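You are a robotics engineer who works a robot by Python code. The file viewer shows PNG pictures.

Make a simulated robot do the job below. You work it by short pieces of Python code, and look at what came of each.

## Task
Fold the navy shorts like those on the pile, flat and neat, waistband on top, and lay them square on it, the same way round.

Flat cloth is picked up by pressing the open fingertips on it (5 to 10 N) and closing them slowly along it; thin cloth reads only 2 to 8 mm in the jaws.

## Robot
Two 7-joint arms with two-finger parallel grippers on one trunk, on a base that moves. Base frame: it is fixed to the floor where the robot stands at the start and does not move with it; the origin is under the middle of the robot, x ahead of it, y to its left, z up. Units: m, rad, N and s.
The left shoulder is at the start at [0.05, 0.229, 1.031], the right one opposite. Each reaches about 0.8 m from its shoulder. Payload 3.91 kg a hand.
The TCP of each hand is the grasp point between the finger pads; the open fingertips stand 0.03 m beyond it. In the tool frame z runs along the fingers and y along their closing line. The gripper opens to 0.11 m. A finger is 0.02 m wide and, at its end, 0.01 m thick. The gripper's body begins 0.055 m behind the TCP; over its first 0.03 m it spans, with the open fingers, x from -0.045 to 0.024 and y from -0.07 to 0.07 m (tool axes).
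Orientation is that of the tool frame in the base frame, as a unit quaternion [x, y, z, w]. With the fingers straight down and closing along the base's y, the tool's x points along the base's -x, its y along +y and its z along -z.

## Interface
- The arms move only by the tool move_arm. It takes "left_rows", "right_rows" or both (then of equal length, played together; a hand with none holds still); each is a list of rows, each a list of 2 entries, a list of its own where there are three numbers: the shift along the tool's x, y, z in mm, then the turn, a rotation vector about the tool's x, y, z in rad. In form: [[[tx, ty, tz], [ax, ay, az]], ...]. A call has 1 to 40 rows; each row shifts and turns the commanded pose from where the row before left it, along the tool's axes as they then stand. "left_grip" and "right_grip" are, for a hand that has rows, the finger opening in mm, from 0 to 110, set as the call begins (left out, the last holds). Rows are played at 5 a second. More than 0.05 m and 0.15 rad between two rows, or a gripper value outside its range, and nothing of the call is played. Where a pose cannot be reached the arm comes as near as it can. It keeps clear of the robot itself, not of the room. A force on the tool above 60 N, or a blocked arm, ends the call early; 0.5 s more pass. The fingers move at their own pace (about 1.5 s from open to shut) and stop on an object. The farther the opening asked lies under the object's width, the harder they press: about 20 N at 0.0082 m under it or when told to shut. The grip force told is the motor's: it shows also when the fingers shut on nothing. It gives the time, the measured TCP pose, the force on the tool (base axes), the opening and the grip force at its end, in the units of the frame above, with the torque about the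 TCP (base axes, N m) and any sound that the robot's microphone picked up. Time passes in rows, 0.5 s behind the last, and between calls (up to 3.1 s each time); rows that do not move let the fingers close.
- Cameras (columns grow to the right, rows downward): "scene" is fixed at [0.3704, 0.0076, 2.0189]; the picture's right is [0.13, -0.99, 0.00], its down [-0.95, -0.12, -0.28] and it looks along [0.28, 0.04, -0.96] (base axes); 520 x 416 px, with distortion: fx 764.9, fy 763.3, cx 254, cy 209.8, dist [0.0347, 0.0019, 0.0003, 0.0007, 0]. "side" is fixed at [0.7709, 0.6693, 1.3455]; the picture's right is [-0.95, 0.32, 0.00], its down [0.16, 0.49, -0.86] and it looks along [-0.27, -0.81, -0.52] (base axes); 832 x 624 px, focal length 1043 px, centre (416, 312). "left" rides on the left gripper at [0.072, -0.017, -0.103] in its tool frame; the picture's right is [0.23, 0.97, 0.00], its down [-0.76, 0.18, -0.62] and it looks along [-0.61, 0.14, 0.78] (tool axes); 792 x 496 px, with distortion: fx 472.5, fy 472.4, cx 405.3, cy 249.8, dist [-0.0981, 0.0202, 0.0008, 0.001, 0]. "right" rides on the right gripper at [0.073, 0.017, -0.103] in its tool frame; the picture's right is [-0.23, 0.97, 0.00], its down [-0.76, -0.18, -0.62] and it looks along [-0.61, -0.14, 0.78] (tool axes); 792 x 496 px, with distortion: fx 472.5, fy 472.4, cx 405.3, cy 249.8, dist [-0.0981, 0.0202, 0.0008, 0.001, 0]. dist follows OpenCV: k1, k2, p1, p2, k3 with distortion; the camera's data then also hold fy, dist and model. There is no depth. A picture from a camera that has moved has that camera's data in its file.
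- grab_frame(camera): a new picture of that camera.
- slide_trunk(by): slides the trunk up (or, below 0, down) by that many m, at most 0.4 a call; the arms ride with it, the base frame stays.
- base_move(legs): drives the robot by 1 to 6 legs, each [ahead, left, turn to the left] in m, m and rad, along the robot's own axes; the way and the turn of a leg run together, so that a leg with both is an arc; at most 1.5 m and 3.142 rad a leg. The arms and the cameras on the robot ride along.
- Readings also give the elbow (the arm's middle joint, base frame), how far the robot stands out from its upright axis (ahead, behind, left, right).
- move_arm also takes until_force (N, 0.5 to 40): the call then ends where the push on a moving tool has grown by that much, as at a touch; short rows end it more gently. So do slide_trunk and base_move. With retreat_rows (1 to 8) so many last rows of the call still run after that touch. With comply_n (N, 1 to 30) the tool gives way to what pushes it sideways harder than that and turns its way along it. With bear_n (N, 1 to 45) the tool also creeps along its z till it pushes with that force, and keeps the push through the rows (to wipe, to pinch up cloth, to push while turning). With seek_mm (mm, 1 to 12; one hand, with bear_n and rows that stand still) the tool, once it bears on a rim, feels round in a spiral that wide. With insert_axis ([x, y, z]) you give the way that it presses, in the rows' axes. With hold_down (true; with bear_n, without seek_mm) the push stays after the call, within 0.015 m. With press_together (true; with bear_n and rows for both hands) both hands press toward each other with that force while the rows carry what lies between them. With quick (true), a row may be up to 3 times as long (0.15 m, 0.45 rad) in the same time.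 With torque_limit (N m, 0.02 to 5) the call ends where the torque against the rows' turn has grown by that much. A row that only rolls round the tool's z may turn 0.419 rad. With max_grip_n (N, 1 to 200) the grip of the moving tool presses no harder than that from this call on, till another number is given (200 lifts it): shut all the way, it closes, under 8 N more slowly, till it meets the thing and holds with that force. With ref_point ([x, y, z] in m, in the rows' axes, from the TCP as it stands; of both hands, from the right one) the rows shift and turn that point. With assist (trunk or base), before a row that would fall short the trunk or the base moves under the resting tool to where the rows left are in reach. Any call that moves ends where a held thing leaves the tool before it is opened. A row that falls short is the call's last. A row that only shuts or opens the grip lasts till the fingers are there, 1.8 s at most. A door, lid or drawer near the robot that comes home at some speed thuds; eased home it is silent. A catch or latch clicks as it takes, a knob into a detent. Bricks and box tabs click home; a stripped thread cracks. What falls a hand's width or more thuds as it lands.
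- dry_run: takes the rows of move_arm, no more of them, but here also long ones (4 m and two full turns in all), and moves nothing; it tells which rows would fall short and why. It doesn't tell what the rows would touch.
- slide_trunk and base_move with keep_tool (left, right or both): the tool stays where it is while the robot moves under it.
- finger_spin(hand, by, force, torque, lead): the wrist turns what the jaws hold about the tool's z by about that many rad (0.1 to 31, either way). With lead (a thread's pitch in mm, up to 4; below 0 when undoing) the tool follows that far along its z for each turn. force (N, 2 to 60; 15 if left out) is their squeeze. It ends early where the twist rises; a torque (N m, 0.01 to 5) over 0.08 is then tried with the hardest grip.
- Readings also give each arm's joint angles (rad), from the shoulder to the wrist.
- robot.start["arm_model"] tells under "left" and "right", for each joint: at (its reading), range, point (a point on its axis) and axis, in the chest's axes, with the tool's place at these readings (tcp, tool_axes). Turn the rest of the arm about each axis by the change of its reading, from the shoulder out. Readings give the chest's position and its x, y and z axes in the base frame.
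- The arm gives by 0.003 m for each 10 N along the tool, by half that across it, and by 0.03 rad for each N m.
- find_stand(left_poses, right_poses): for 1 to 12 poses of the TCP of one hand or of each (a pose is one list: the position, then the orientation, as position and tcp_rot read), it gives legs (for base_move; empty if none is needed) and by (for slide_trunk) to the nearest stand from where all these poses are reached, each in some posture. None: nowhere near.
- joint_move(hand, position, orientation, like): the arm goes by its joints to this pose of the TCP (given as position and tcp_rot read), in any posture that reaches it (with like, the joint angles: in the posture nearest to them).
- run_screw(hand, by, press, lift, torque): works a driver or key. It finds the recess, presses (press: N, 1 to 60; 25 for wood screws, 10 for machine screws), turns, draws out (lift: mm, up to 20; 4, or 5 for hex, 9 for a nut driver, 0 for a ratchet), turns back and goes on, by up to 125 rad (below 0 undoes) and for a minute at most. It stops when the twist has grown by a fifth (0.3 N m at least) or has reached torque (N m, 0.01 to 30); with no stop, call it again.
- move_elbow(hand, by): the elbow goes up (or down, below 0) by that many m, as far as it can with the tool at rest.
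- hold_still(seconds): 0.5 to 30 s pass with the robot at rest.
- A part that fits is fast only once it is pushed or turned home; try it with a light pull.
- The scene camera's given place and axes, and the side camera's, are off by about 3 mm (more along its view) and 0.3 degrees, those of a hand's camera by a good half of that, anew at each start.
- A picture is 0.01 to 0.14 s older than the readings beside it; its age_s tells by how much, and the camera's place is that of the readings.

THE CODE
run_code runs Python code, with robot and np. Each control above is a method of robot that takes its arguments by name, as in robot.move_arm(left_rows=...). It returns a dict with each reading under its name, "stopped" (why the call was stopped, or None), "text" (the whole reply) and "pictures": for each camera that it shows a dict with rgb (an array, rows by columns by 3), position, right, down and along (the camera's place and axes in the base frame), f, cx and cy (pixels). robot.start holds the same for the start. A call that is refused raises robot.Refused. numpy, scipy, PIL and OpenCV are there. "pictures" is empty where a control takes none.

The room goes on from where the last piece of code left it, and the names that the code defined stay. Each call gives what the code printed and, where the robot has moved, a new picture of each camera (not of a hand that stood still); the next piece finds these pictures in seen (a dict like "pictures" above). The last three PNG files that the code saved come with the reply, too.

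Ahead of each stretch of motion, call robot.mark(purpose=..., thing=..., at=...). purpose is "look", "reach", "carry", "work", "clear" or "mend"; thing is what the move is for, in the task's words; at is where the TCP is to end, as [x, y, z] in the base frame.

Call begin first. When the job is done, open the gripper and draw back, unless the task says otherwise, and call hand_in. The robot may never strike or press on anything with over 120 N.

Request:
begin()

```text
The code runs in /workdir/runs/start0.
time_s: 0.0
left_position: [0.4274, 0.2248, 1.0888]
left_tcp_rot: [-0.002, 1.0, 0.003, -0.003]
left_ft_force: [0.0, 0.0, 0.0]
left_moment: [0.0, 0.0, 0.0]
left_gripper_width: 0.1101
left_grasp_force: 0.1
left_joint angles: [2.517, 0.702, -2.101, 1.606, -0.888, 1.712, -2.379]
left_elbow: [0.203, 0.4159, 1.226]
right_position: [0.3988, -0.1145, 1.0586]
right_tcp_rot: [-0.004, 1.0, -0.001, -0.003]
right_ft_force: [0.0, 0.0, 0.0]
right_moment: [0.0, 0.0, 0.0]
right_gripper_width: 0.1101
right_grasp_force: 0.0
right_joint angles: [2.269, 0.56, -1.754, 1.721, -0.958, 1.688, -2.007]
right_elbow: [0.2619, -0.3769, 1.204]
trunk travel left (down, up): [-0.251, 0.252]
robot x, y, heading: [0.0006, 0.0, -0.004]
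stands out: [0.47, 0.3, 0.49, 0.44]
chest position: [0.0001, 0.0001, 1.0308]
chest axes: [[1.0, 0.0, 0.0], [0.0, 1.0, 0.0], [0.0, 0.0, 1.0]]
at 0 s; pictures: scene, right, left, side
```

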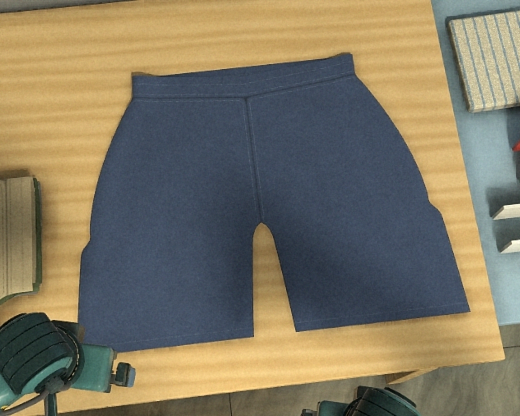

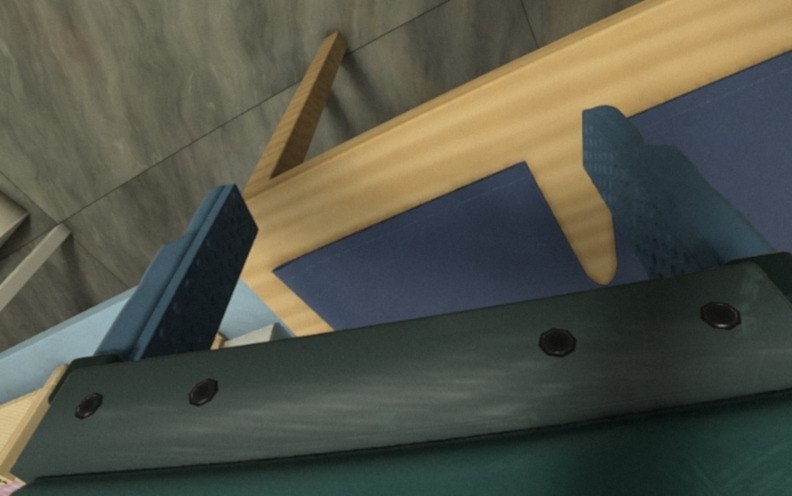

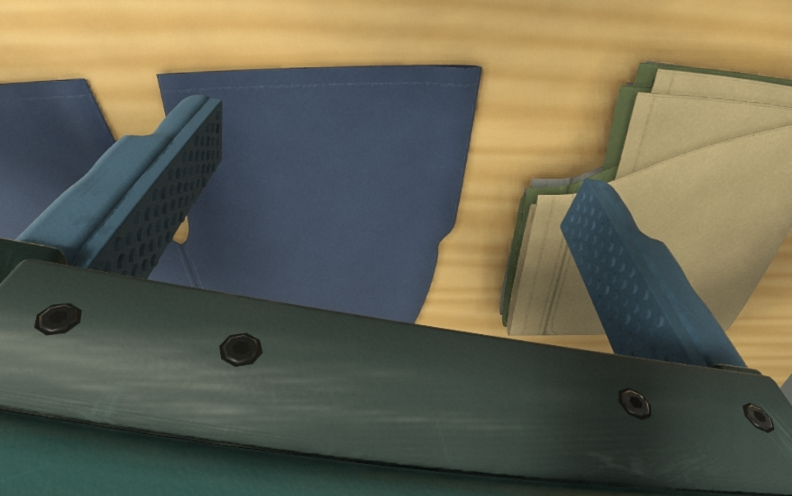

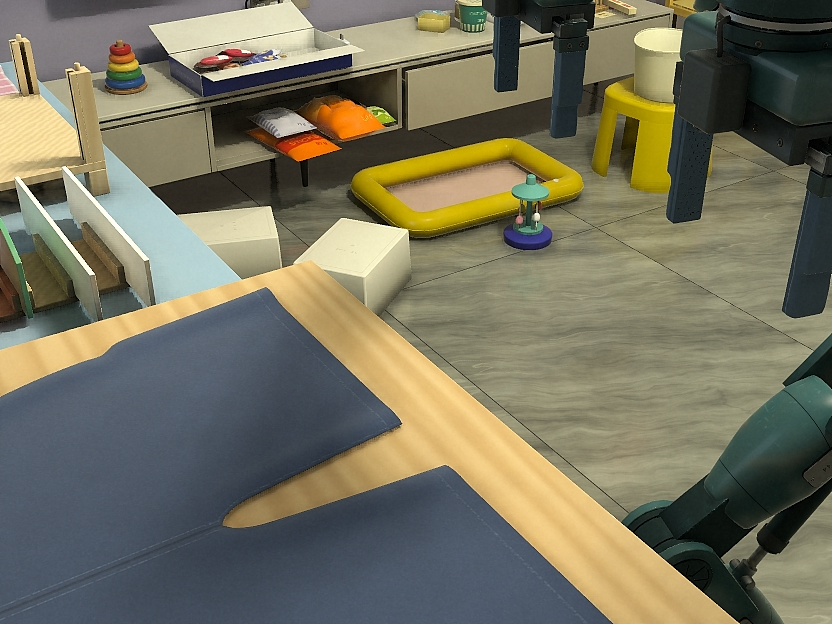

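```python
from PIL import Image
import cv2
S=robot.start
print(S.keys())
for k,p in S['pictures'].items():
    print(k,{a:(b if a!='rgb' else b.shape) for a,b in p.items()})
def save(rgb,name,scale=1,box=None):
    im=Image.fromarray(np.asarray(rgb).astype(np.uint8))
    if box: im=im.crop(box)
    im=im.resize((int(im.width*scale),int(im.height*scale)),Image.LANCZOS)
    im.save(name)
save(S['pictures']['scene']['rgb'],'scene.png',2.5)
save(S['pictures']['left']['rgb'],'left.png',3,(480,30,792,380))
print(S['arm_model'])
```

```text
dict_keys(['stopped', 'text', 'time_s', 'left_position', 'left_tcp_rot', 'left_ft_force', 'left_moment', 'left_gripper_width', 'left_grasp_force', 'left_joint angles', 'left_elbow', 'right_position', 'right_tcp_rot', 'right_ft_force', 'right_moment', 'right_gripper_width', 'right_grasp_force', 'right_joint angles', 'right_elbow', 'trunk travel left (down, up)', 'robot x, y, heading', 'stands out', 'chest position', 'chest axes', 'pictures', 'arm_model'])
scene {'position': array([0.3704, 0.0076, 2.0189]), 'right': array([ 0.1273, -0.9919,  0.    ]), 'down': array([-0.9519, -0.1222, -0.2811]), 'along': array([ 0.2789,  0.0358, -0.9597]), 'f': 764.9, 'cx': 254.0, 'cy': 209.8, 'fy': 763.3, 'dist': array([0.0347, 0.0019, 0.0003, 0.0007, 0.    ]), 'model': 'radial', 'age_s': 0.042, 'rgb': (416, 520, 3)}
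right {'position': array([ 0.3261, -0.0983,  1.1622]), 'right': array([ 0.2191,  0.9757, -0.0048]), 'down': array([ 0.7667, -0.1691,  0.6192]), 'along': array([ 0.6034, -0.1394, -0.7851]), 'f': 472.5, 'cx': 405.3, 'cy': 249.8, 'fy': 472.4, 'dist': array([-0.0981,  0.0202,  0.0008,  0.001 ,  0.    ]), 'model': 'radial', 'age_s': 0.035, 'rgb': (496, 792, 3)}
left {'position': array([0.3557, 0.2083, 1.1909]), 'right': array([-0.2323,  0.9726,  0.0043]), 'down': array([0.7644, 0.1798, 0.6192]), 'along': array([ 0.6014,  0.1471, -0.7853]), 'f': 472.5, 'cx': 405.3, 'cy': 249.8, 'fy': 472.4, 'dist': array([-0.0981,  0.0202,  0.0008,  0.001 ,  0.    ]), 'model': 'radial', 'age_s': 0.035, 'rgb': (496, 792, 3)}
side {'position': array([0.7709, 0.6693, 1.3455]), 'right': array([-0.948 ,  0.3184,  0.    ]), 'down': array([ 0.1643,  0.4892, -0.8566]), 'along': array([-0.2727, -0.812 , -0.516 ]), 'f': 1043.0, 'cx': 416.0, 'cy': 312.0, 'age_s': 0.038, 'rgb': (624, 832, 3)}
{'left': {'at': [2.51711, 0.70092, -2.10138, 1.60535, -0.88767, 1.71217, -2.37976], 'range': [[-1.15192, 2.96706], [-0.40143, 2.56563], [-2.56563, 2.56563], [0.03491, 2.51327], [-2.86234, 2.86234], [-2.00713, 2.00713], [-3.00197, 3.00197]], 'point': [[0.05, 0.1646, 0.0], [0.05, 0.229, 0.0], [0.0916, 0.289, 0.0577], [0.2032, 0.4157, 0.1953], [0.2818, 0.3628, 0.2207], [0.4286, 0.2238, 0.248], [0.4283, 0.2241, 0.193]], 'axis': [[0.0, -1.0, 0.0], [-0.8113, 0.0, 0.5846], [-0.4468, -0.6449, -0.6201], [0.509, 0.3867, -0.769], [-0.7198, 0.6811, -0.1339], [0.6874, 0.7263, -0.0006], [0.0055, -0.0044, 1.0]], 'slides': [False, False, False, False, False, False, False], 'tcp': [0.4276, 0.2247, 0.058], 'tool_axes': [[-1.0, -0.0041, 0.0055], [-0.0041, 1.0, 0.0044], [-0.0055, 0.0044, -1.0]]}, 'right': {'at': [2.26893, 0.55973, -1.75336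, 1.72159, -0.95801, 1.68808, -2.00626], 'range': [[-1.15192, 2.96706], [-0.40143, 2.56563], [-2.56563, 2.56563], [0.03491, 2.51327], [-2.86234, 2.86234], [-2.00713, 2.00713], [-3.00197, 3.00197]], 'point': [[0.05, -0.1646, 0.0], [0.05, -0.229, 0.0], [0.1104, -0.2784, 0.0507], [0.2616, -0.3769, 0.1728], [0.3156, -0.2982, 0.195], [0.3999, -0.1138, 0.2179], [0.3996, -0.114, 0.1629]], 'axis': [[0.0, -1.0, 0.0], [0.6428, 0.0, -0.766], [0.6491, -0.531, 0.5447], [-0.5583, 0.1538, 0.8152], [0.4133, 0.9036, 0.1125], [-0.9096, 0.4155, 0.0041], [-0.0056, -0.0024, -1.0]], 'slides': [False, False, False, False, False, False, False], 'tcp': [0.3989, -0.1143, 0.0279], 'tool_axes': [[-1.0, -0.007, 0.0056], [-0.007, 1.0, -0.0024], [-0.0056, -0.0024, -1.0]]}}
at 0 s; pictures: scene.png, left.png
```

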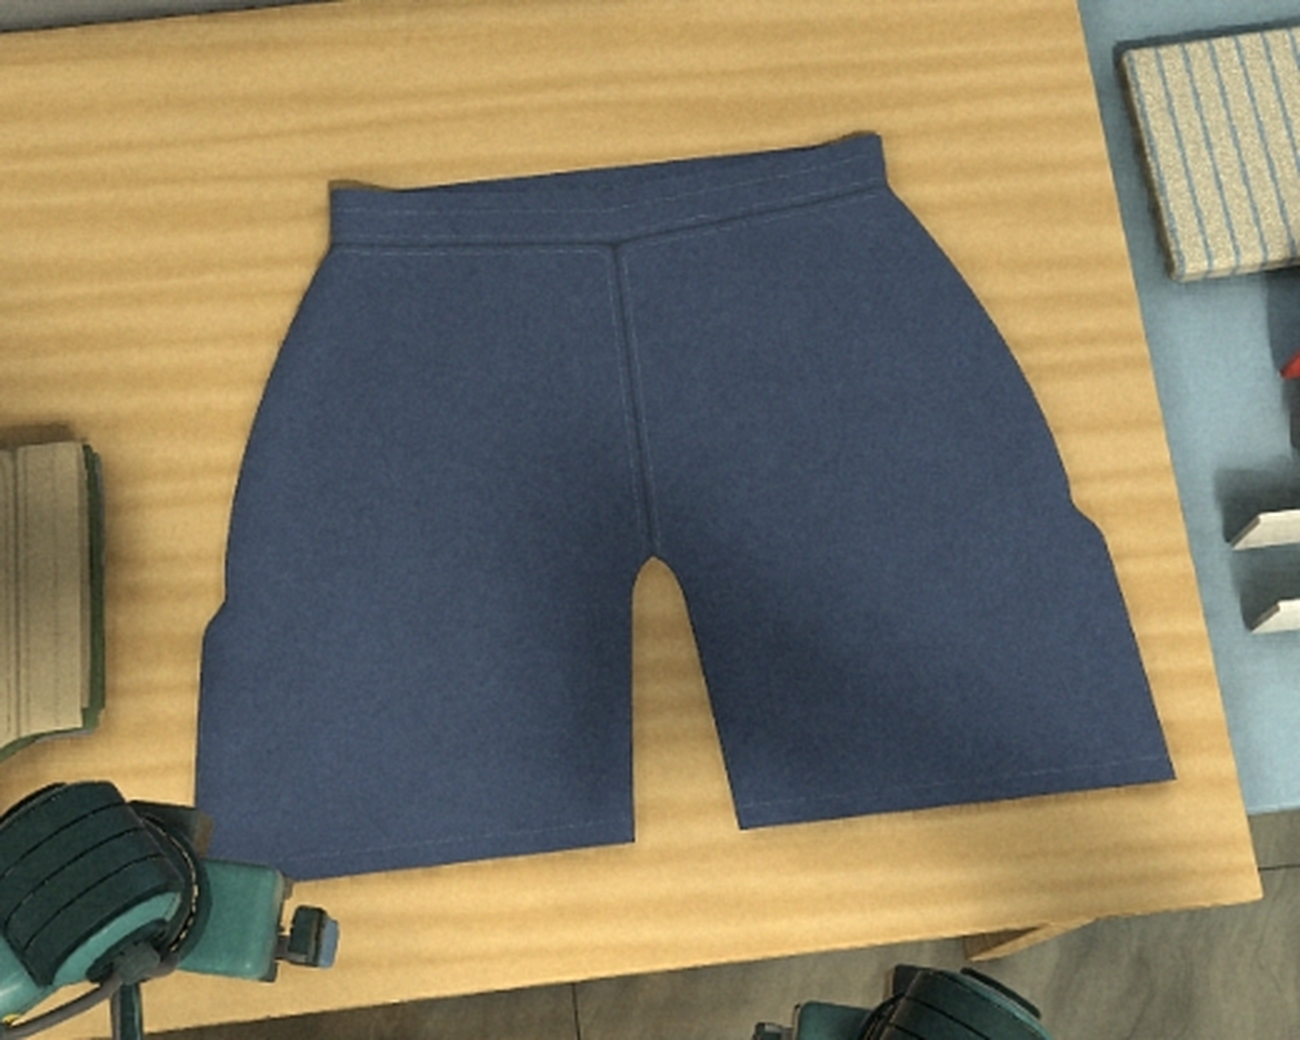

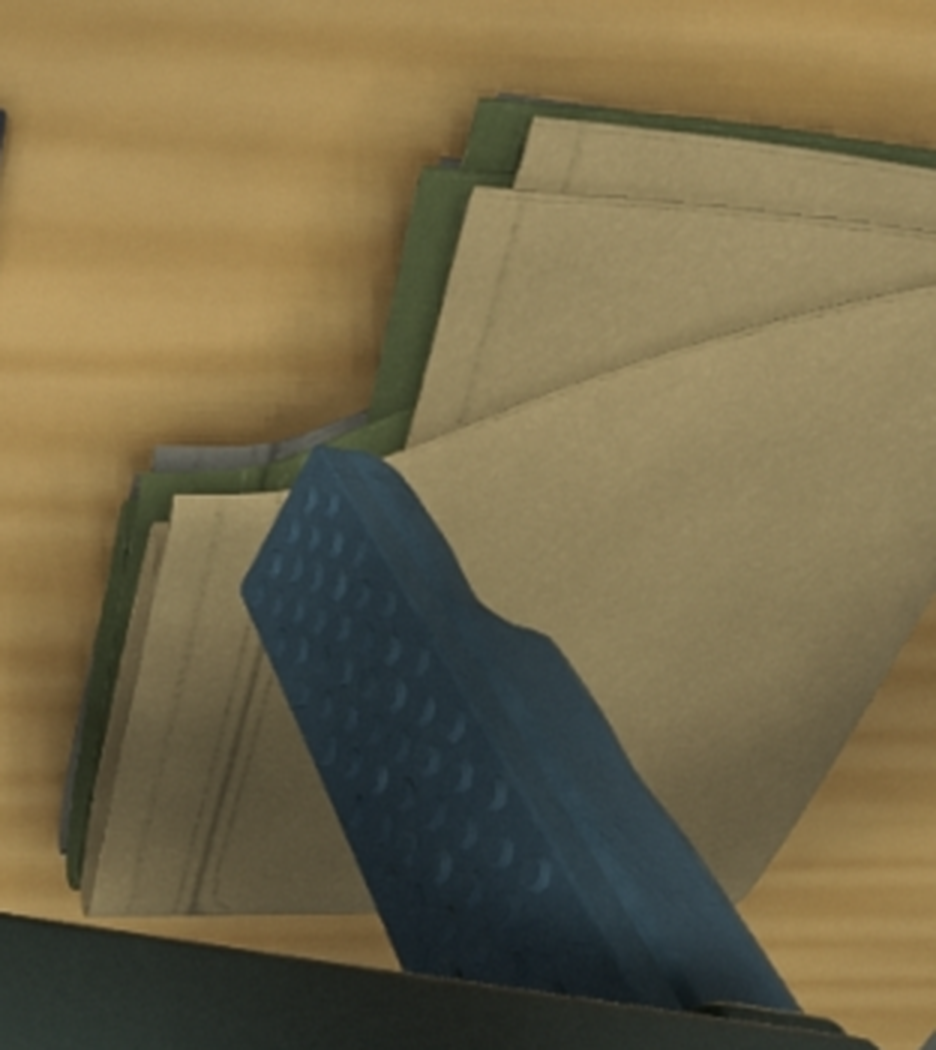

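```python
def Kof(p):
    K=np.array([[p['f'],0,p['cx']],[0,p.get('fy',p['f']),p['cy']],[0,0,1.]])
    d=np.array(p.get('dist',np.zeros(5)),float)
    R=np.array([p['right'],p['down'],p['along']],float)
    return K,d,R,np.array(p['position'],float)
def ray(p,uv):
    K,d,R,c=Kof(p)
    n=cv2.undistortPointsIter(np.array([[uv]],float),K,d,None,None,(3,50,1e-9))[0,0]
    v=R.T@np.array([n[0],n[1],1.]); return c,v/np.linalg.norm(v)
def onz(p,uv,z):
    c,v=ray(p,uv); return c+v*(z-c[2])/v[2]
def proj(p,X):
    K,d,R,c=Kof(p)
    X=np.atleast_2d(np.array(X,float)); Y=(X-c)@R.T
    x=Y[:,0]/Y[:,2]; y=Y[:,1]/Y[:,2]; r2=x*x+y*y
    k=1+d[0]*r2+d[1]*r2*r2+d[4]*r2**3
    xd=x*k+2*d[2]*x*y+d[3]*(r2+2*x*x); yd=y*k+d[2]*(r2+2*y*y)+2*d[3]*x*y
    uv=np.stack([K[0,0]*xd+K[0,2],K[1,1]*yd+K[1,2]],1)
    uv[Y[:,2]<=0.01]=-1e4
    return uv
def tri(obs):
    A=np.zeros((3,3));b=np.zeros(3);rs=[]
    for p,uv in obs:
        c,v=ray(p,uv);M=np.eye(3)-np.outer(v,v);A+=M;b+=M@c;rs.append((M,c))
    X=np.linalg.solve(A,b)
    return X,[round(float(np.linalg.norm(M@(X-c))),4) for M,c in rs]
P0=S['pictures']
np.set_printoptions(precision=4,suppress=True)
print('R outer hem',tri([(P0['scene'],(469.5,311)),(P0['side'],(267,288)),(P0['right'],(274,270))]))
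print('R inner hem',tri([(P0['scene'],(296,331)),(P0['side'],(402,424)),(P0['right'],(525,162))]))
print('L inner hem',tri([(P0['scene'],(253.5,336.5)),(P0['side'],(446,465)),(P0['left'],(157,74))]))
print('crotch',tri([(P0['scene'],(261,222)),(P0['side'],(222,522)),(P0['right'],(606,284))]))
print('table corner',tri([(P0['scene'],(505,359)),(P0['side'],(311,261))]))
def top(p,z,xr=(0.35,1.1),yr=(-0.45,0.75),res=0.001,grid=0.05,name=None,gain=1.0):
    xs=np.arange(xr[1],xr[0],-res); ys=np.arange(yr[1],yr[0],-res)
    X,Y=np.meshgrid(xs,ys,indexing='ij')
    uv=proj(p,np.stack([X.ravel(),Y.ravel(),np.full(X.size,z)],1)).astype(np.float32)
    im=cv2.remap(np.asarray(p['rgb']).astype(np.uint8),uv[:,0].reshape(X.shape),uv[:,1].reshape(X.shape),cv2.INTER_CUBIC)
    im=np.clip(im.astype(float)*gain,0,255).astype(np.uint8)
    if grid:
        ov=im.copy()
        for x in np.arange(np.ceil(xr[0]/grid)*grid,xr[1],grid):
            r=int(round((xr[1]-x)/res)); cv2.line(ov,(0,r),(im.shape[1],r),(255,255,255),1); cv2.putText(im,'%.2f'%x,(2,r-2),0,0.4,(255,0,0),1);cv2.putText(ov,'%.2f'%x,(2,r-2),0,0.4,(255,0,0),1)
        for y in np.arange(np.ceil(yr[0]/grid)*grid,yr[1],grid):
            c=int(round((yr[1]-y)/res)); cv2.line(ov,(c,0),(c,im.shape[0]),(255,255,255),1); cv2.putText(im,'%.2f'%y,(c+2,12),0,0.4,(255,0,0),1);cv2.putText(ov,'%.2f'%y,(c+2,12),0,0.4,(255,0,0),1)
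        im=cv2.addWeighted(im,0.75,ov,0.25,0)
    if name: Image.fromarray(im).save(name)
    return im
```

```text
R outer hem (array([ 0.6093, -0.31  ,  0.7858]), [0.0057, 0.0026, 0.0039])
R inner hem (array([ 0.542 , -0.0394,  0.7808]), [0.0052, 0.0039, 0.0019])
L inner hem (array([0.5249, 0.0267, 0.781 ]), [0.0057, 0.0033, 0.0026])
crotch (array([0.7146, 0.0391, 0.7813]), [0.0041, 0.005, 0.0014])
table corner (array([ 0.5421, -0.3776,  0.7716]), [0.0054, 0.0054])
at 0 s; pictures: none, as the robot has not moved
```

```python
top(P0['scene'],0.781,xr=(0.35,1.15),yr=(-0.45,0.6),name='t1.png')
top(P0['left'],0.80,xr=(0.3,0.95),yr=(0.0,0.8),res=0.0007,name='t2.png')
save(P0['scene']['rgb'],'s2.png',6,(0,160,100,320))
```

```text
at 0 s; pictures: t1.png, t2.png, s2.png
```

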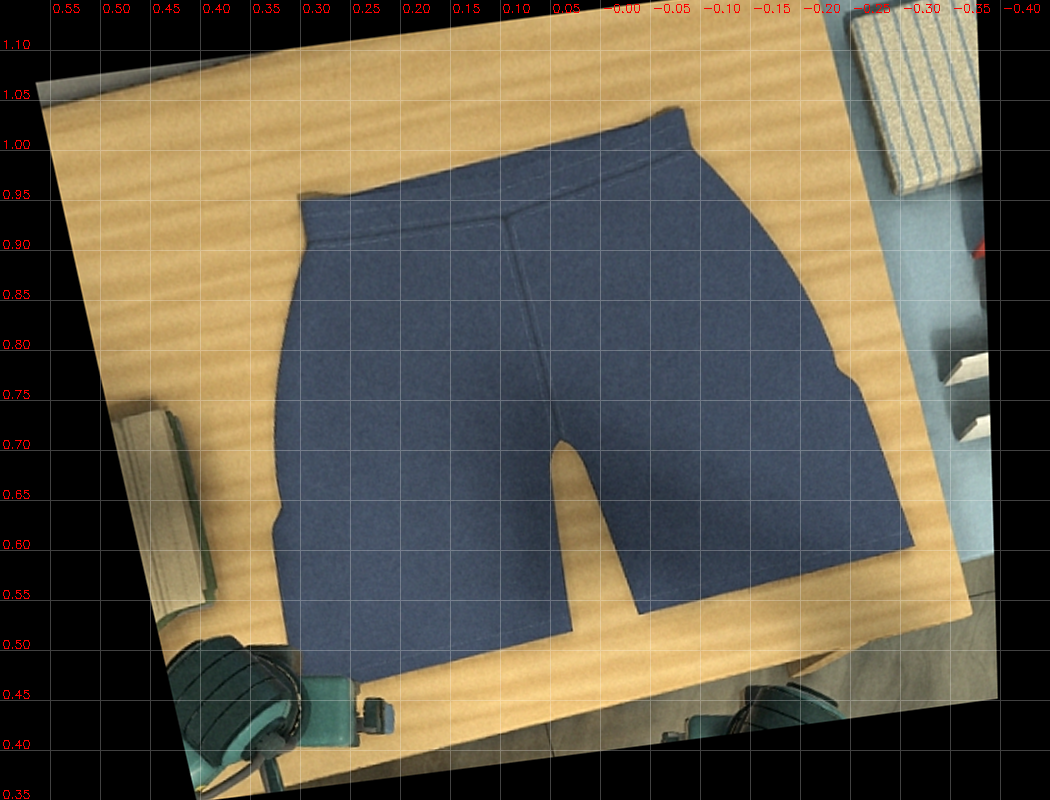

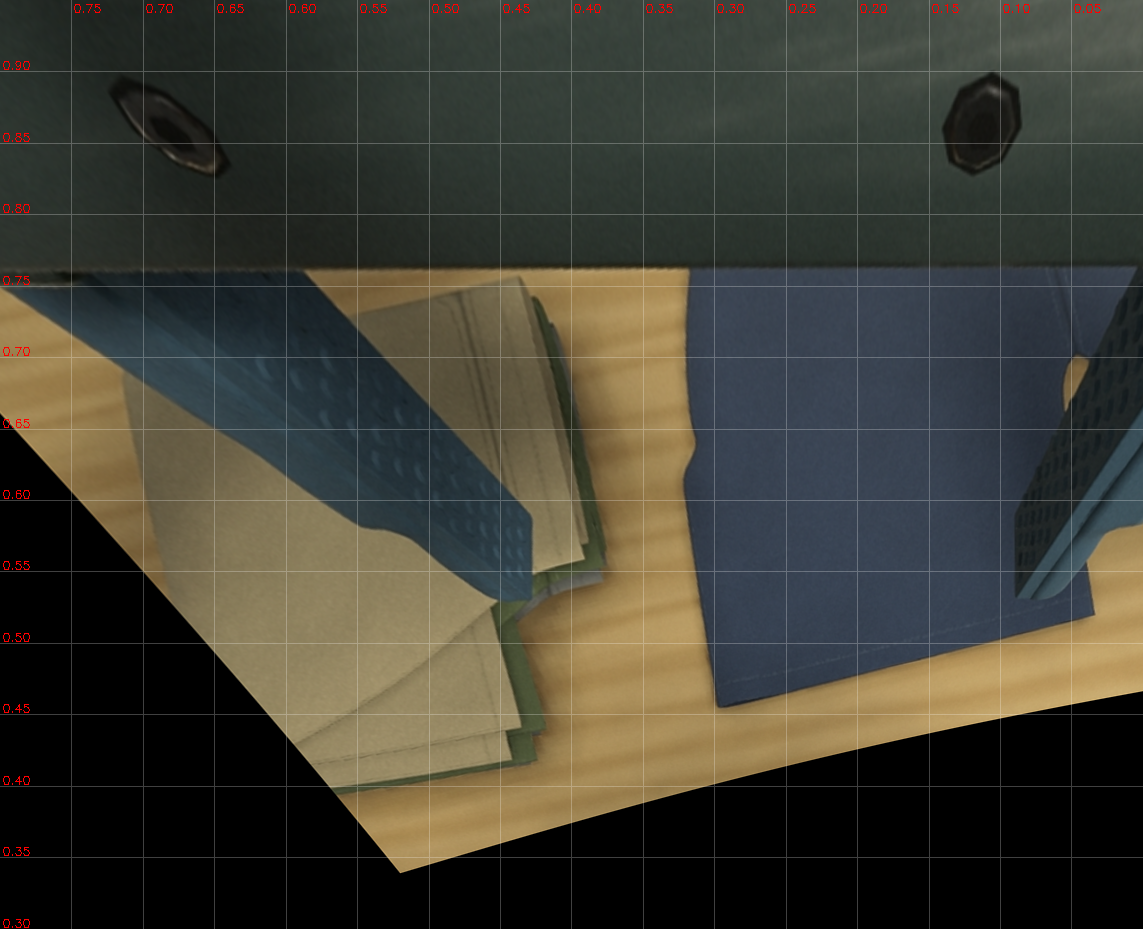

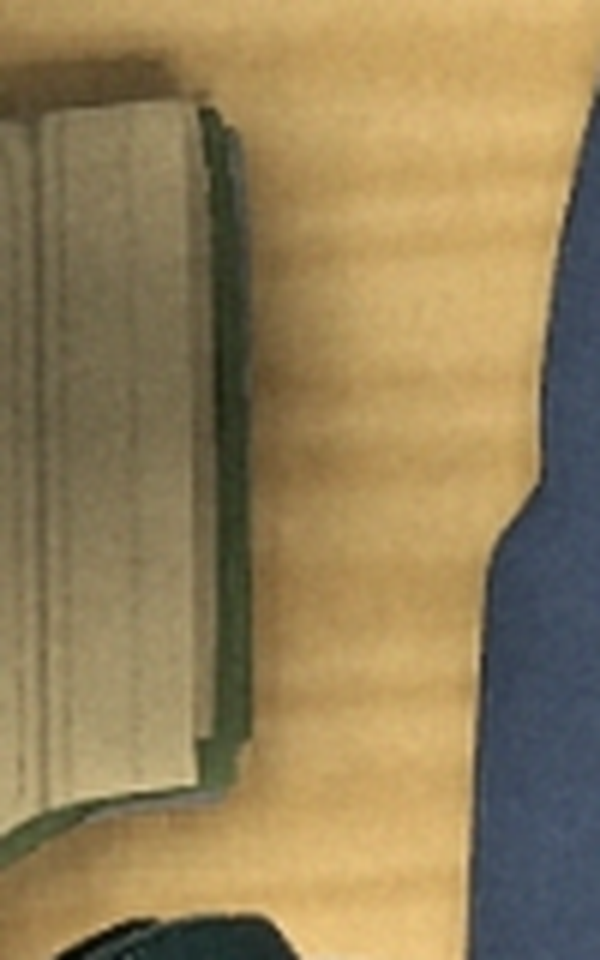

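```python
save(P0['side']['rgb'],'a.png',2.5,(180,250,560,560))
save(P0['side']['rgb'],'b.png',3,(560,300,832,624))
im=np.asarray(P0['scene']['rgb']).astype(float)
save(np.clip((im-30)*2.5,0,255),'c.png',5,(115,40,375,130))
print('leg foot',onz(P0['right'],(336,36),0.0))
print('leg',tri([(P0['scene'],(388,381)),(P0['right'],(336,36))]))
for uv in [(622,522),(660,497),(700,480),(745,425),(790,378),(785,380),(812,348)]:
    c,v=ray(P0['side'],uv)
    print(uv,[c+v*(y-c[1])/v[1] for y in (-0.08,0,0.08)])
```

```text
leg foot [ 0.5594 -0.3237  0.    ]
leg (array([ 0.5332, -0.2972,  0.1318]), [0.0009, 0.0009])
(622, 522) [array([ 0.2793, -0.08  ,  0.5526]), array([0.3318, 0.    , 0.6373]), array([0.3843, 0.08  , 0.7219])]
(660, 497) [array([ 0.2351, -0.08  ,  0.5764]), array([0.2923, 0.    , 0.6585]), array([0.3495, 0.08  , 0.7406])]
(700, 480) [array([ 0.1863, -0.08  ,  0.5875]), array([0.2487, 0.    , 0.6685]), array([0.3112, 0.08  , 0.7494])]
(745, 425) [array([ 0.1406, -0.08  ,  0.6528]), array([0.2079, 0.    , 0.7268]), array([0.2752, 0.08  , 0.8007])]
(790, 378) [array([ 0.0942, -0.08  ,  0.7048]), array([0.1665, 0.    , 0.7732]), array([0.2387, 0.08  , 0.8416])]
(785, 380) [array([ 0.1003, -0.08  ,  0.7035]), array([0.1719, 0.    , 0.7721]), array([0.2435, 0.08  , 0.8406])]
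(812, 348) [array([ 0.0741, -0.08  ,  0.7392]), array([0.1485, 0.    , 0.8039]), array([0.2229, 0.08  , 0.8687])]
at 0 s; pictures: a.png, b.png, c.png
```

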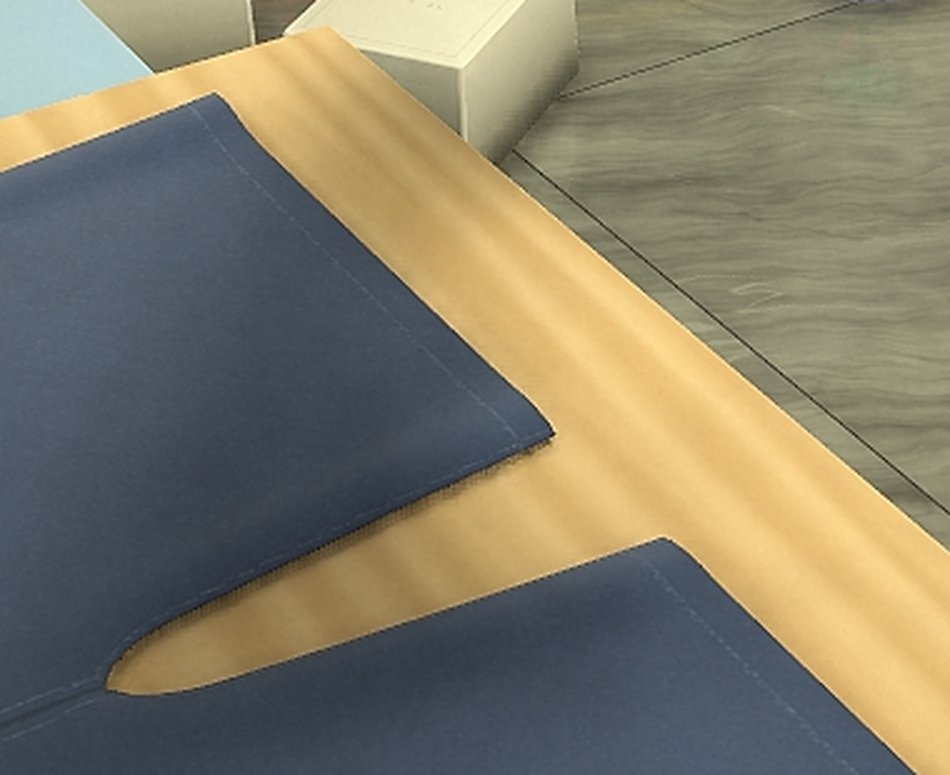

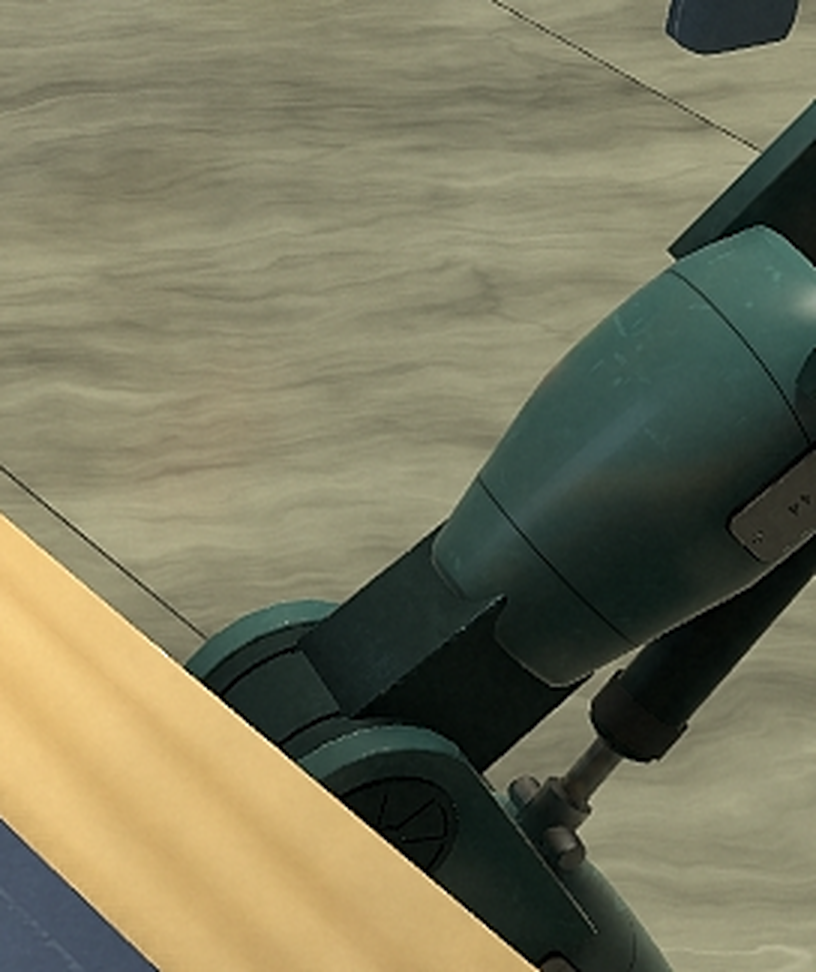

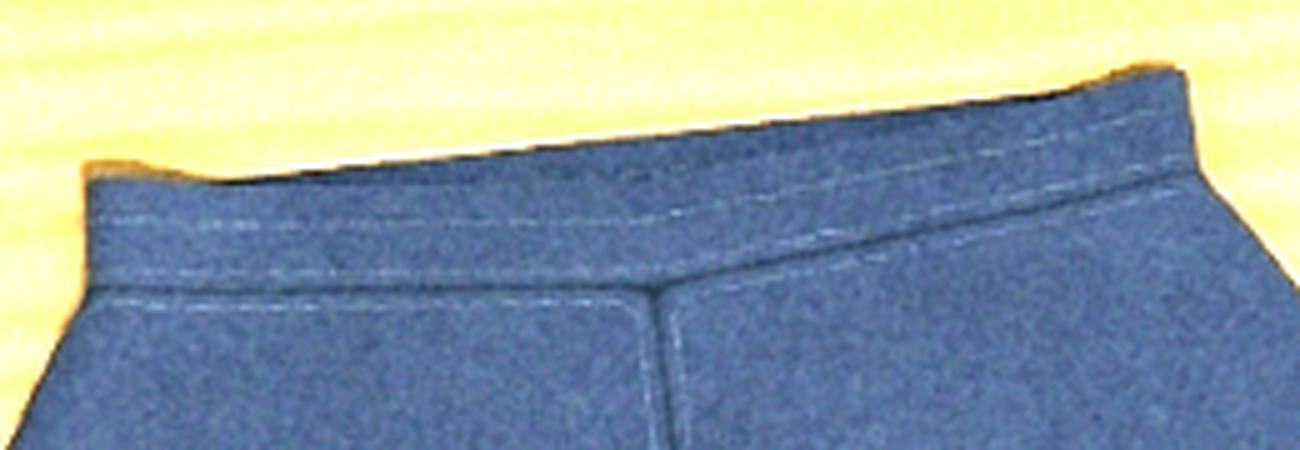

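```python
from scipy.spatial.transform import Rotation as Rot, Slerp
from scipy.optimize import least_squares
sc=P0['scene']
e1=onz(sc,(505,359),0.776); e2=onz(sc,(80,411),0.776)
print('front edge',e1,e2,np.degrees(np.arctan2(e1[0]-e2[0],e2[1]-e1[1])))
r1=onz(sc,(432,2),0.776); print('right edge',r1,np.degrees(np.arctan2(r1[1]-e1[1],r1[0]-e1[0])))
pts={'wL':(132.5,76),'wR':(352,54),'hRo':(469.8,311),'hRi':(296,331),'hLi':(253.5,336.5),'cr':(261,222),'wc':(246.5,97.5),'nL':(132.5,97.5),'nR':(355,75)}
W={k:onz(sc,v,0.783) for k,v in pts.items()}
W['hLo']=onz(P0['left'],(481,66),0.783)
print('hLi by left cam',onz(P0['left'],(157,74),0.783))
TH=np.radians(13.6)
Rt=np.array([[np.cos(TH),-np.sin(TH),0],[np.sin(TH),np.cos(TH),0],[0,0,1]])
def T2B(p): return Rt@np.array(p,float)
def B2T(p): return Rt.T@np.array(p,float)
for k,v in W.items(): print(k,v,B2T(v))
print('edge',B2T(e1),B2T(e2),B2T(r1))
print('left end?',B2T(onz(P0['left'],(781,381),0.776)),B2T(onz(P0['left'],(791,370),0.776)))
# pile
for n,a,b in [('beige far waist corner',(32.5,176.5),(480+85/3,30+915/3)),('beige near waist corner',(32.8,290.5),(480+173/3,30+495/3))]:
    X,e=tri([(sc,a),(P0['left'],b)]); print(n,X,B2T(X),e)
AM=S['arm_model']
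def fk(h,q,full=False):
    m=AM[h];R=np.eye(3);t=np.zeros(3);ps=[];ax=[]
    for i in range(7):
        a=np.array(m['axis'][i]);a=a/np.linalg.norm(a);p=np.array(m['point'][i])
        ps.append(R@p+t);ax.append(R@a)
        th=q[i]-m['at'][i];Kx=np.array([[0,-a[2],a[1]],[a[2],0,-a[0]],[-a[1],a[0],0]])
        Ri=np.eye(3)+np.sin(th)*Kx+(1-np.cos(th))*Kx@Kx
        t=R@(p-Ri@p)+t;R=R@Ri
    P=R@np.array(m['tcp'])+t;Ro=R@np.array(m['tool_axes']).T
    return (P,Ro,ps,ax) if full else (P,Ro)
for h in('left','right'):
    print(h,fk(h,np.zeros(7),True))
```

```text
front edge [ 0.5364 -0.3741  0.776 ] [0.3706 0.2824 0.776 ] 14.168255111250643
right edge [ 1.1672 -0.2186  0.776 ] 13.853923626846266
hLi by left cam [0.5269 0.0271 0.783 ]
wL [0.9477 0.2988 0.783 ] [0.9914 0.0676 0.783 ]
wR [ 1.0402 -0.0829  0.783 ] [ 0.9915 -0.3252  0.783 ]
hRo [ 0.6047 -0.3136  0.783 ] [ 0.514 -0.447  0.783]
hRi [ 0.5364 -0.0391  0.783 ] [ 0.5122 -0.1642  0.783 ]
hLi [0.519  0.0275 0.783 ] [ 0.5109 -0.0953  0.783 ]
cr [0.7099 0.0394 0.783 ] [ 0.6992 -0.1287  0.783 ]
wc [0.9324 0.0931 0.783 ] [ 0.9281 -0.1288  0.783 ]
nL [0.9068 0.2917 0.783 ] [0.9499 0.0703 0.783 ]
nR [ 0.9998 -0.092   0.783 ] [ 0.9501 -0.3245  0.783 ]
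hLo [0.4589 0.3011 0.783 ] [0.5169 0.1847 0.783 ]
edge [ 0.4334 -0.4898  0.776 ] [0.4266 0.1874 0.776 ] [ 1.083  -0.4869  0.776 ]
left end? [0.9869 0.7072 0.776 ] [0.9595 0.7093 0.776 ]
beige far waist corner [0.7262 0.4193 0.8297] [0.8045 0.2368 0.8297] [0.0004, 0.0004]
beige near waist corner [0.5406 0.3759 0.8355] [0.6138 0.2383 0.8355] [0.0013, 0.0013]
left (array([ 0.0501,  0.2289, -0.8   ]), array([[-1.    , -0.0002,  0.0001],
       [-0.0002,  1.    , -0.0001],
       [-0.0001, -0.0001, -1.    ]]), [array([0.05  , 0.1646, 0.    ]), array([0.05 , 0.229, 0.   ]), array([ 0.05  ,  0.229 , -0.0931]), array([ 0.07  ,  0.229 , -0.3099]), array([ 0.0499,  0.2289, -0.406 ]), array([ 0.05 ,  0.229, -0.61 ]), array([ 0.05  ,  0.2289, -0.665 ])], [array([ 0., -1.,  0.]), array([1.    , 0.    , 0.0001]), array([-0.0001,  0.    ,  1.    ]), array([ 0.    , -1.    ,  0.0001]), array([-0.0002,  0.0001,  1.    ]), array([ 0.    , -1.    ,  0.0001]), array([-0.0001,  0.0001,  1.    ])])
right (array([ 0.0503, -0.229 , -0.8   ]), array([[-1.    , -0.    ,  0.    ],
       [-0.    ,  1.    , -0.    ],
       [-0.0001, -0.0001, -1.    ]]), [array([ 0.05  , -0.1646,  0.    ]), array([ 0.05 , -0.229,  0.   ]), array([ 0.05  , -0.229 , -0.0931]), array([ 0.0701, -0.229 , -0.31  ]), array([ 0.0501, -0.229 , -0.4059]), array([ 0.0502, -0.2291, -0.61  ]), array([ 0.0502, -0.229 , -0.665 ])], [array([ 0., -1.,  0.]), array([-1.,  0., -0.]), array([ 0.    , -0.0001, -1.    ]), array([-0.0001, -1.    ,  0.0001]), array([ 0.0001, -0.    , -1.    ]), array([ 0., -1.,  0.]), array([ 0., -0., -1.])])
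at 0 s; pictures: none, as the robot has not moved
```

```python
def topT(p,z,ur=(0.35,1.1),vr=(-0.55,0.4),res=0.001,grid=0.05,name=None,gain=1.0,off=0):
    xs=np.arange(ur[1],ur[0],-res); ys=np.arange(vr[1],vr[0],-res)
    X,Y=np.meshgrid(xs,ys,indexing='ij')
    Pw=np.stack([X.ravel(),Y.ravel(),np.full(X.size,z)],1)@Rt.T
    uv=proj(p,Pw).astype(np.float32)
    K,d,R,c=Kof(p);Yc=(Pw-c)@R.T; uv[np.hypot(Yc[:,0],Yc[:,1])>1.4*Yc[:,2]]=-1e4
    im=cv2.remap(np.asarray(p['rgb']).astype(np.uint8),uv[:,0].reshape(X.shape),uv[:,1].reshape(X.shape),cv2.INTER_CUBIC)
    im=np.clip((im.astype(float)-off)*gain,0,255).astype(np.uint8)
    if grid:
        ov=im.copy()
        for x in np.arange(np.ceil(ur[0]/grid)*grid,ur[1],grid):
            r=int(round((ur[1]-x)/res)); cv2.line(ov,(0,r),(im.shape[1],r),(255,255,255),1)
            for I in(im,ov): cv2.putText(I,'%.2f'%x,(2,r-2),0,0.4,(255,0,0),1)
        for y in np.arange(np.ceil(vr[0]/grid)*grid,vr[1],grid):
            c_=int(round((vr[1]-y)/res)); cv2.line(ov,(c_,0),(c_,im.shape[0]),(255,255,255),1)
            for I in(im,ov): cv2.putText(I,'%.2f'%y,(c_+2,12),0,0.4,(255,0,0),1)
        im=cv2.addWeighted(im,0.8,ov,0.2,0)
    if name: Image.fromarray(im).save(name)
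    return im
topT(P0['left'],0.828,ur=(0.42,0.9),vr=(0.15,0.62),res=0.0005,name='t2.png',gain=1.3)
topT(sc,0.783,ur=(0.4,1.15),vr=(-0.55,0.35),name='t1.png')
def ik(h,P,R,q0,w=0.02):
    lo=np.array(AM[h]['range'])[:,0]+0.04;hi=np.array(AM[h]['range'])[:,1]-0.04
    q0=np.clip(q0,lo+1e-4,hi-1e-4)
    def f(q):
        p,r=fk(h,q)
        return np.r_[(p-P)*10,Rot.from_matrix(R.T@r).as_rotvec()*2,w*(q-q0)]
    s=least_squares(f,q0,bounds=(lo,hi),max_nfev=60)
    p,r=fk(h,s.x)
    return s.x,np.linalg.norm(p-P),np.linalg.norm(Rot.from_matrix(R.T@r).as_rotvec())
print(ik('left',np.array([0.6,0.2,-0.2]),np.diag([-1,1,-1.]),np.array(AM['left']['at'])))
```

```text
(array([ 1.8409,  0.3662, -2.1976,  1.0284, -1.0633,  1.2773, -2.637 ]), np.float64(2.8220578012868418e-05), np.float64(8.800542483269908e-05))
at 0 s; pictures: t2.png, t1.png
```

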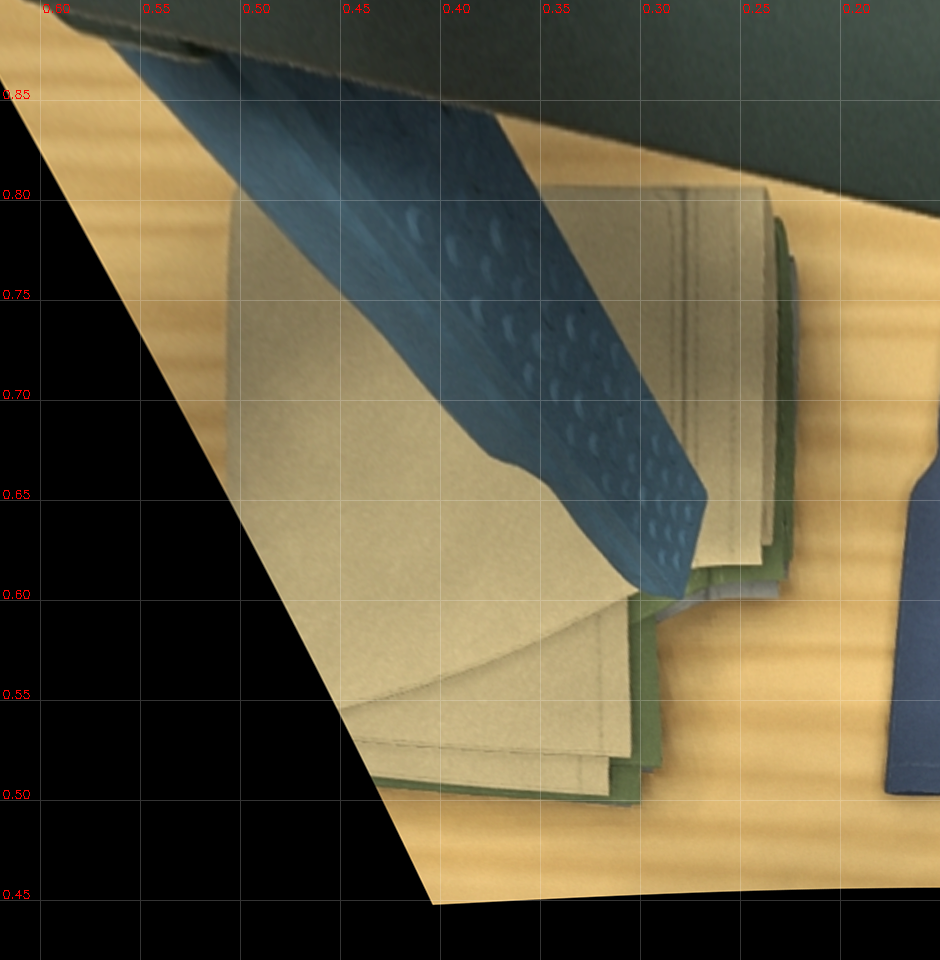

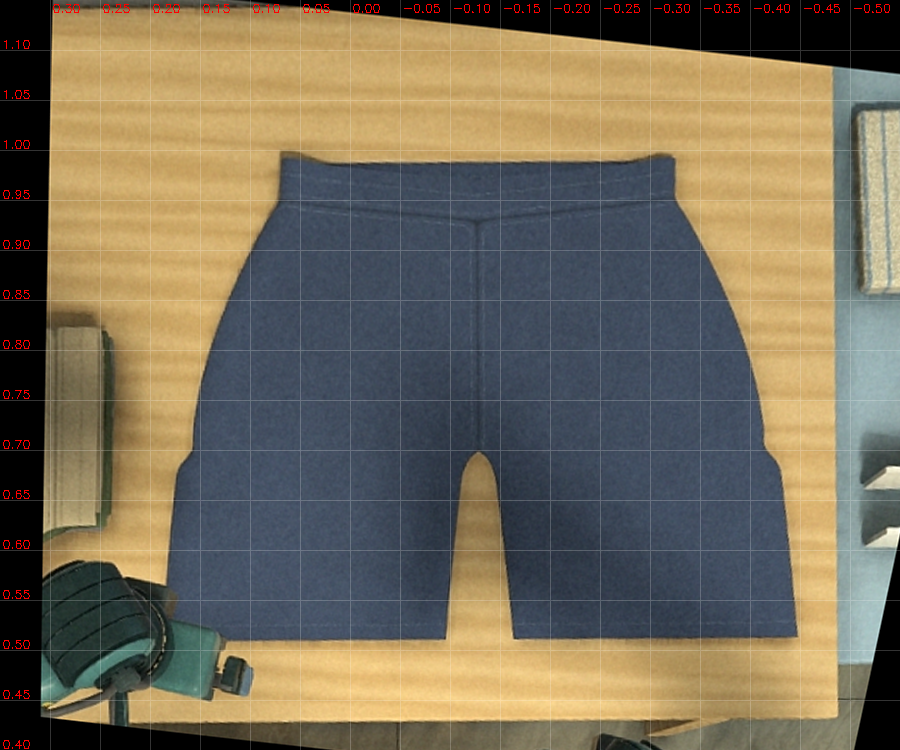

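```python
last=S
def Rx(a): return Rot.from_euler('x',a,degrees=True).as_matrix()
def Ry(a): return Rot.from_euler('y',a,degrees=True).as_matrix()
def Rz(a): return Rot.from_euler('z',a,degrees=True).as_matrix()
RD=np.diag([1.,-1,-1])   # fingers down, camera toward +u
def ori(yaw=0,alpha=0,beta=0): return Rx(beta)@Rz(yaw)@Ry(-alpha)@RD    # table frame
def cur(h,r=None):
    r=r or last
    return B2T(r[h+'_position']),Rt.T@Rot.from_quat(r[h+'_tcp_rot']).as_matrix()
def stand(r=None):
    r=r or last
    x,y,hd=r['robot x, y, heading'];p=B2T([x,y,0]);return np.array([p[0],p[1],np.degrees(hd-TH)])
def mkrows(p0,poses):
    P,R=p0;rows=[]
    for Q,Rn in poses:
        rows.append([(R.T@(np.array(Q)-P)*1000).tolist(),Rot.from_matrix(R.T@Rn).as_rotvec().tolist()]);P,R=np.array(Q),Rn
    return rows
def restand(pose,sa,sb):
    # pose held by robot at stand sa -> where it is when the robot is at sb
    P,R=pose;D=Rz(sb[2]-sa[2]);return np.array([sb[0],sb[1],0])+D@(np.array(P)-np.array([sa[0],sa[1],0])),D@R
def chest(pose,st,zc=1.031):
    P,R=pose;D=Rz(-st[2]);return D@(np.array(P)-np.array([st[0],st[1],zc])),D@R
def lerp(a,b,n,ease=False,via=None):
    rv=Rot.from_matrix(a[1].T@b[1]).as_rotvec() if via is None else via
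    ts=np.arange(1,n+1)/n
    if ease: ts=0.5*ts+0.5*(3*ts**2-2*ts**3)
    return [(np.array(a[0])+(np.array(b[0])-np.array(a[0]))*t,a[1]@Rot.from_rotvec(rv*t).as_matrix()) for t in ts]
def wristd(h,pose,st,zc=1.031):
    P,R=chest(pose,st,zc);w=P-0.19*R[:,2];return np.linalg.norm(w-np.array([0.05,0.229 if h=='left' else -0.229,0]))
print(stand())
zt=0.808
for psi in(-25,-35,-45):
  for vb in(0.05,0.1,0.15):
    st=(0.19,vb,psi)
    print(st,'A',[round(wristd('left',([0.955,0.04,zt],ori(0,a)),st),3) for a in(0,15,25,35)],'B',round(wristd('right',([0.545,0.15,zt],ori()),st),3))
for psi in(-20,-30,-40):
  for vb in(-0.1,-0.17,-0.25):
    st=(0.19,vb,psi)
    print(st,'A',[round(wristd('left',([0.955,-0.30,zt],ori(0,a,b)),st),3) for a,b in((25,0),(25,30),(40,0),(40,30))],'B',round(wristd('right',([0.545,-0.41,zt],ori(0,0,45)),st),3),'mid',round(wristd('right',([0.716,-0.385,zt],ori(90)),st),3))
# dry run of emulated stand
st=(0.19,0.13,-40);s0=stand()
A=restand(([0.955,0.04,zt],ori(0,20)),st,s0);B=restand(([0.545,0.04,zt+0.11],ori()),st,s0)
def via(h,tgt,sign=-1):
    c=cur(h);mid=((c[0]+tgt[0])/2,Rz(90)@RD)
    return mkrows(c,[mid,tgt])
d=robot.dry_run(left_rows=via('left',A),right_rows=via('right',B));print(d['text']);print(d.keys())
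```

```text
[  0.0006  -0.0001 -13.8292]
(0.19, 0.05, -25) A [np.float64(0.654), np.float64(0.608), np.float64(0.579), np.float64(0.554)] B 0.524
(0.19, 0.1, -25) A [np.float64(0.671), np.float64(0.626), np.float64(0.598), np.float64(0.574)] B 0.494
(0.19, 0.15, -25) A [np.float64(0.691), np.float64(0.647), np.float64(0.62), np.float64(0.597)] B 0.468
(0.19, 0.05, -35) A [np.float64(0.617), np.float64(0.571), np.float64(0.542), np.float64(0.517)] B 0.547
(0.19, 0.1, -35) A [np.float64(0.633), np.float64(0.587), np.float64(0.56), np.float64(0.535)] B 0.52
(0.19, 0.15, -35) A [np.float64(0.652), np.float64(0.608), np.float64(0.581), np.float64(0.558)] B 0.496
(0.19, 0.05, -45) A [np.float64(0.585), np.float64(0.538), np.float64(0.509), np.float64(0.483)] B 0.567
(0.19, 0.1, -45) A [np.float64(0.598), np.float64(0.552), np.float64(0.524), np.float64(0.5)] B 0.542
(0.19, 0.15, -45) A [np.float64(0.616), np.float64(0.571), np.float64(0.544), np.float64(0.521)] B 0.521
(0.19, -0.1, -20) A [np.float64(0.688), np.float64(0.744), np.float64(0.658), np.float64(0.706)] B 0.45 mid 0.561
(0.19, -0.17, -20) A [np.float64(0.65), np.float64(0.7), np.float64(0.618), np.float64(0.662)] B 0.421 mid 0.559
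(0.19, -0.25, -20) A [np.float64(0.614), np.float64(0.656), np.float64(0.579), np.float64(0.617)] B 0.401 mid 0.567
(0.19, -0.1, -30) A [np.float64(0.648), np.float64(0.703), np.float64(0.617), np.float64(0.666)] B 0.488 mid 0.601
(0.19, -0.17, -30) A [np.float64(0.61), np.float64(0.659), np.float64(0.577), np.float64(0.621)] B 0.461 mid 0.598
(0.19, -0.25, -30) A [np.float64(0.575), np.float64(0.615), np.float64(0.54), np.float64(0.577)] B 0.441 mid 0.605
(0.19, -0.1, -40) A [np.float64(0.608), np.float64(0.663), np.float64(0.577), np.float64(0.626)] B 0.528 mid 0.64
(0.19, -0.17, -40) A [np.float64(0.571), np.float64(0.62), np.float64(0.538), np.float64(0.582)] B 0.501 mid 0.636
(0.19, -0.25, -40) A [np.float64(0.538), np.float64(0.577), np.float64(0.503), np.float64(0.538)] B 0.48 mid 0.64
left hand would fall short: row 1, 2 (row 1: joint 6, 7 at its end (1 is at the shoulder); short by 0.107 m and 0.698 rad; another posture of the arm reaches the last pose; with assist the robot looks for a place from which the rows are in reach)
dict_keys(['stopped', 'text', 'left hand would fall short', 'pictures'])
at 0 s; pictures: scene, side
```

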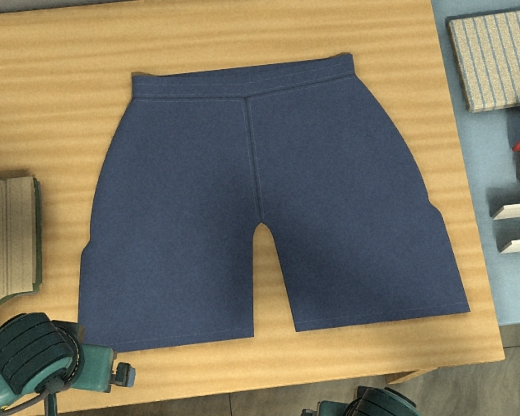

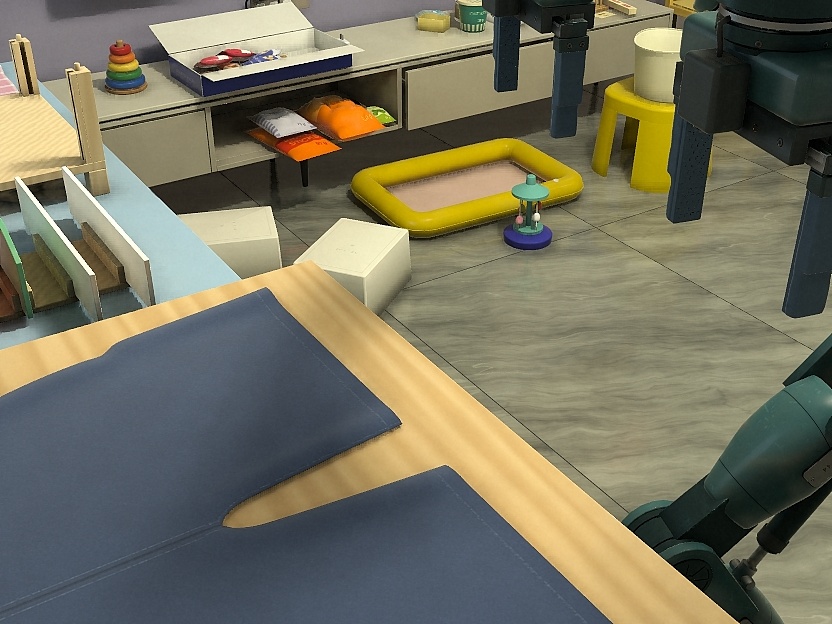

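```python
def spin(a,b,yawdeg,n,ease=0.35):
    # from pose a to pose b, turning about the vertical by yawdeg, the rest spread evenly
    Rr=Rz(yawdeg)@a[1]; rv=Rot.from_matrix(Rr.T@b[1]).as_rotvec()
    ts=np.arange(1,n+1)/n; ts=(1-ease)*ts+ease*(3*ts**2-2*ts**3)
    return [(np.array(a[0])+(np.array(b[0])-np.array(a[0]))*t,Rz(yawdeg*t)@a[1]@Rot.from_rotvec(rv*t).as_matrix()) for t in ts]
def chk(rows): 
    return max(np.linalg.norm(r[0]) for r in rows),max(np.linalg.norm(r[1]) for r in rows)
st1=(0.19,0.15,-45);s0=stand()
LA=restand(([0.86,0.17,0.95],ori(0,15)),st1,s0);RB=restand(([0.54,0.14,0.91],ori()),st1,s0)
n=33
pl=spin(cur('left'),LA,225,n);pr=spin(cur('right'),RB,-135,n)
lr=mkrows(cur('left'),pl);rr=mkrows(cur('right'),pr);print(chk(lr),chk(rr))
d=robot.dry_run(left_rows=lr,right_rows=rr);print(d['text'])
for nme,a,b in [('white divider near top',(492,220),(150,260)),('white divider 1',(497,252),(150,260)),('white divider 2',(492,220),(97,277))]:
    X,e=tri([(sc,a),(P0['side'],b)]);print(nme,B2T(X),e)
save(sc['rgb'],'a.png',6,(430,100,520,340));save(P0['side']['rgb'],'b.png',3,(0,100,300,360))
```

```text
(np.float64(10.604833887236065), np.float64(0.1398468438184248)) (np.float64(14.578354280265478), np.float64(0.08431084184476514))
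right hand would fall short: row 30, 31, 32, 33 (row 30: joint 2 at its end (1 is at the shoulder); short by 0.006 m and 0.035 rad; no clear posture reaches the last pose from here; it does with the base 0.0 m ahead and 0.1 to the left; it does with the tool turned by [0.192, 0.192, 0.0] rad about the base axes; with assist the robot looks for a place from which the rows are in reach)
white divider near top [ 0.6395 -0.4889  0.8368] [0.0087, 0.0087]
white divider 1 [ 0.6123 -0.5062  0.8148] [0.0142, 0.0142]
white divider 2 [ 0.6685 -0.5112  0.8081] [0.0149, 0.0149]
at 0 s; pictures: scene, side, a.png, b.png
```

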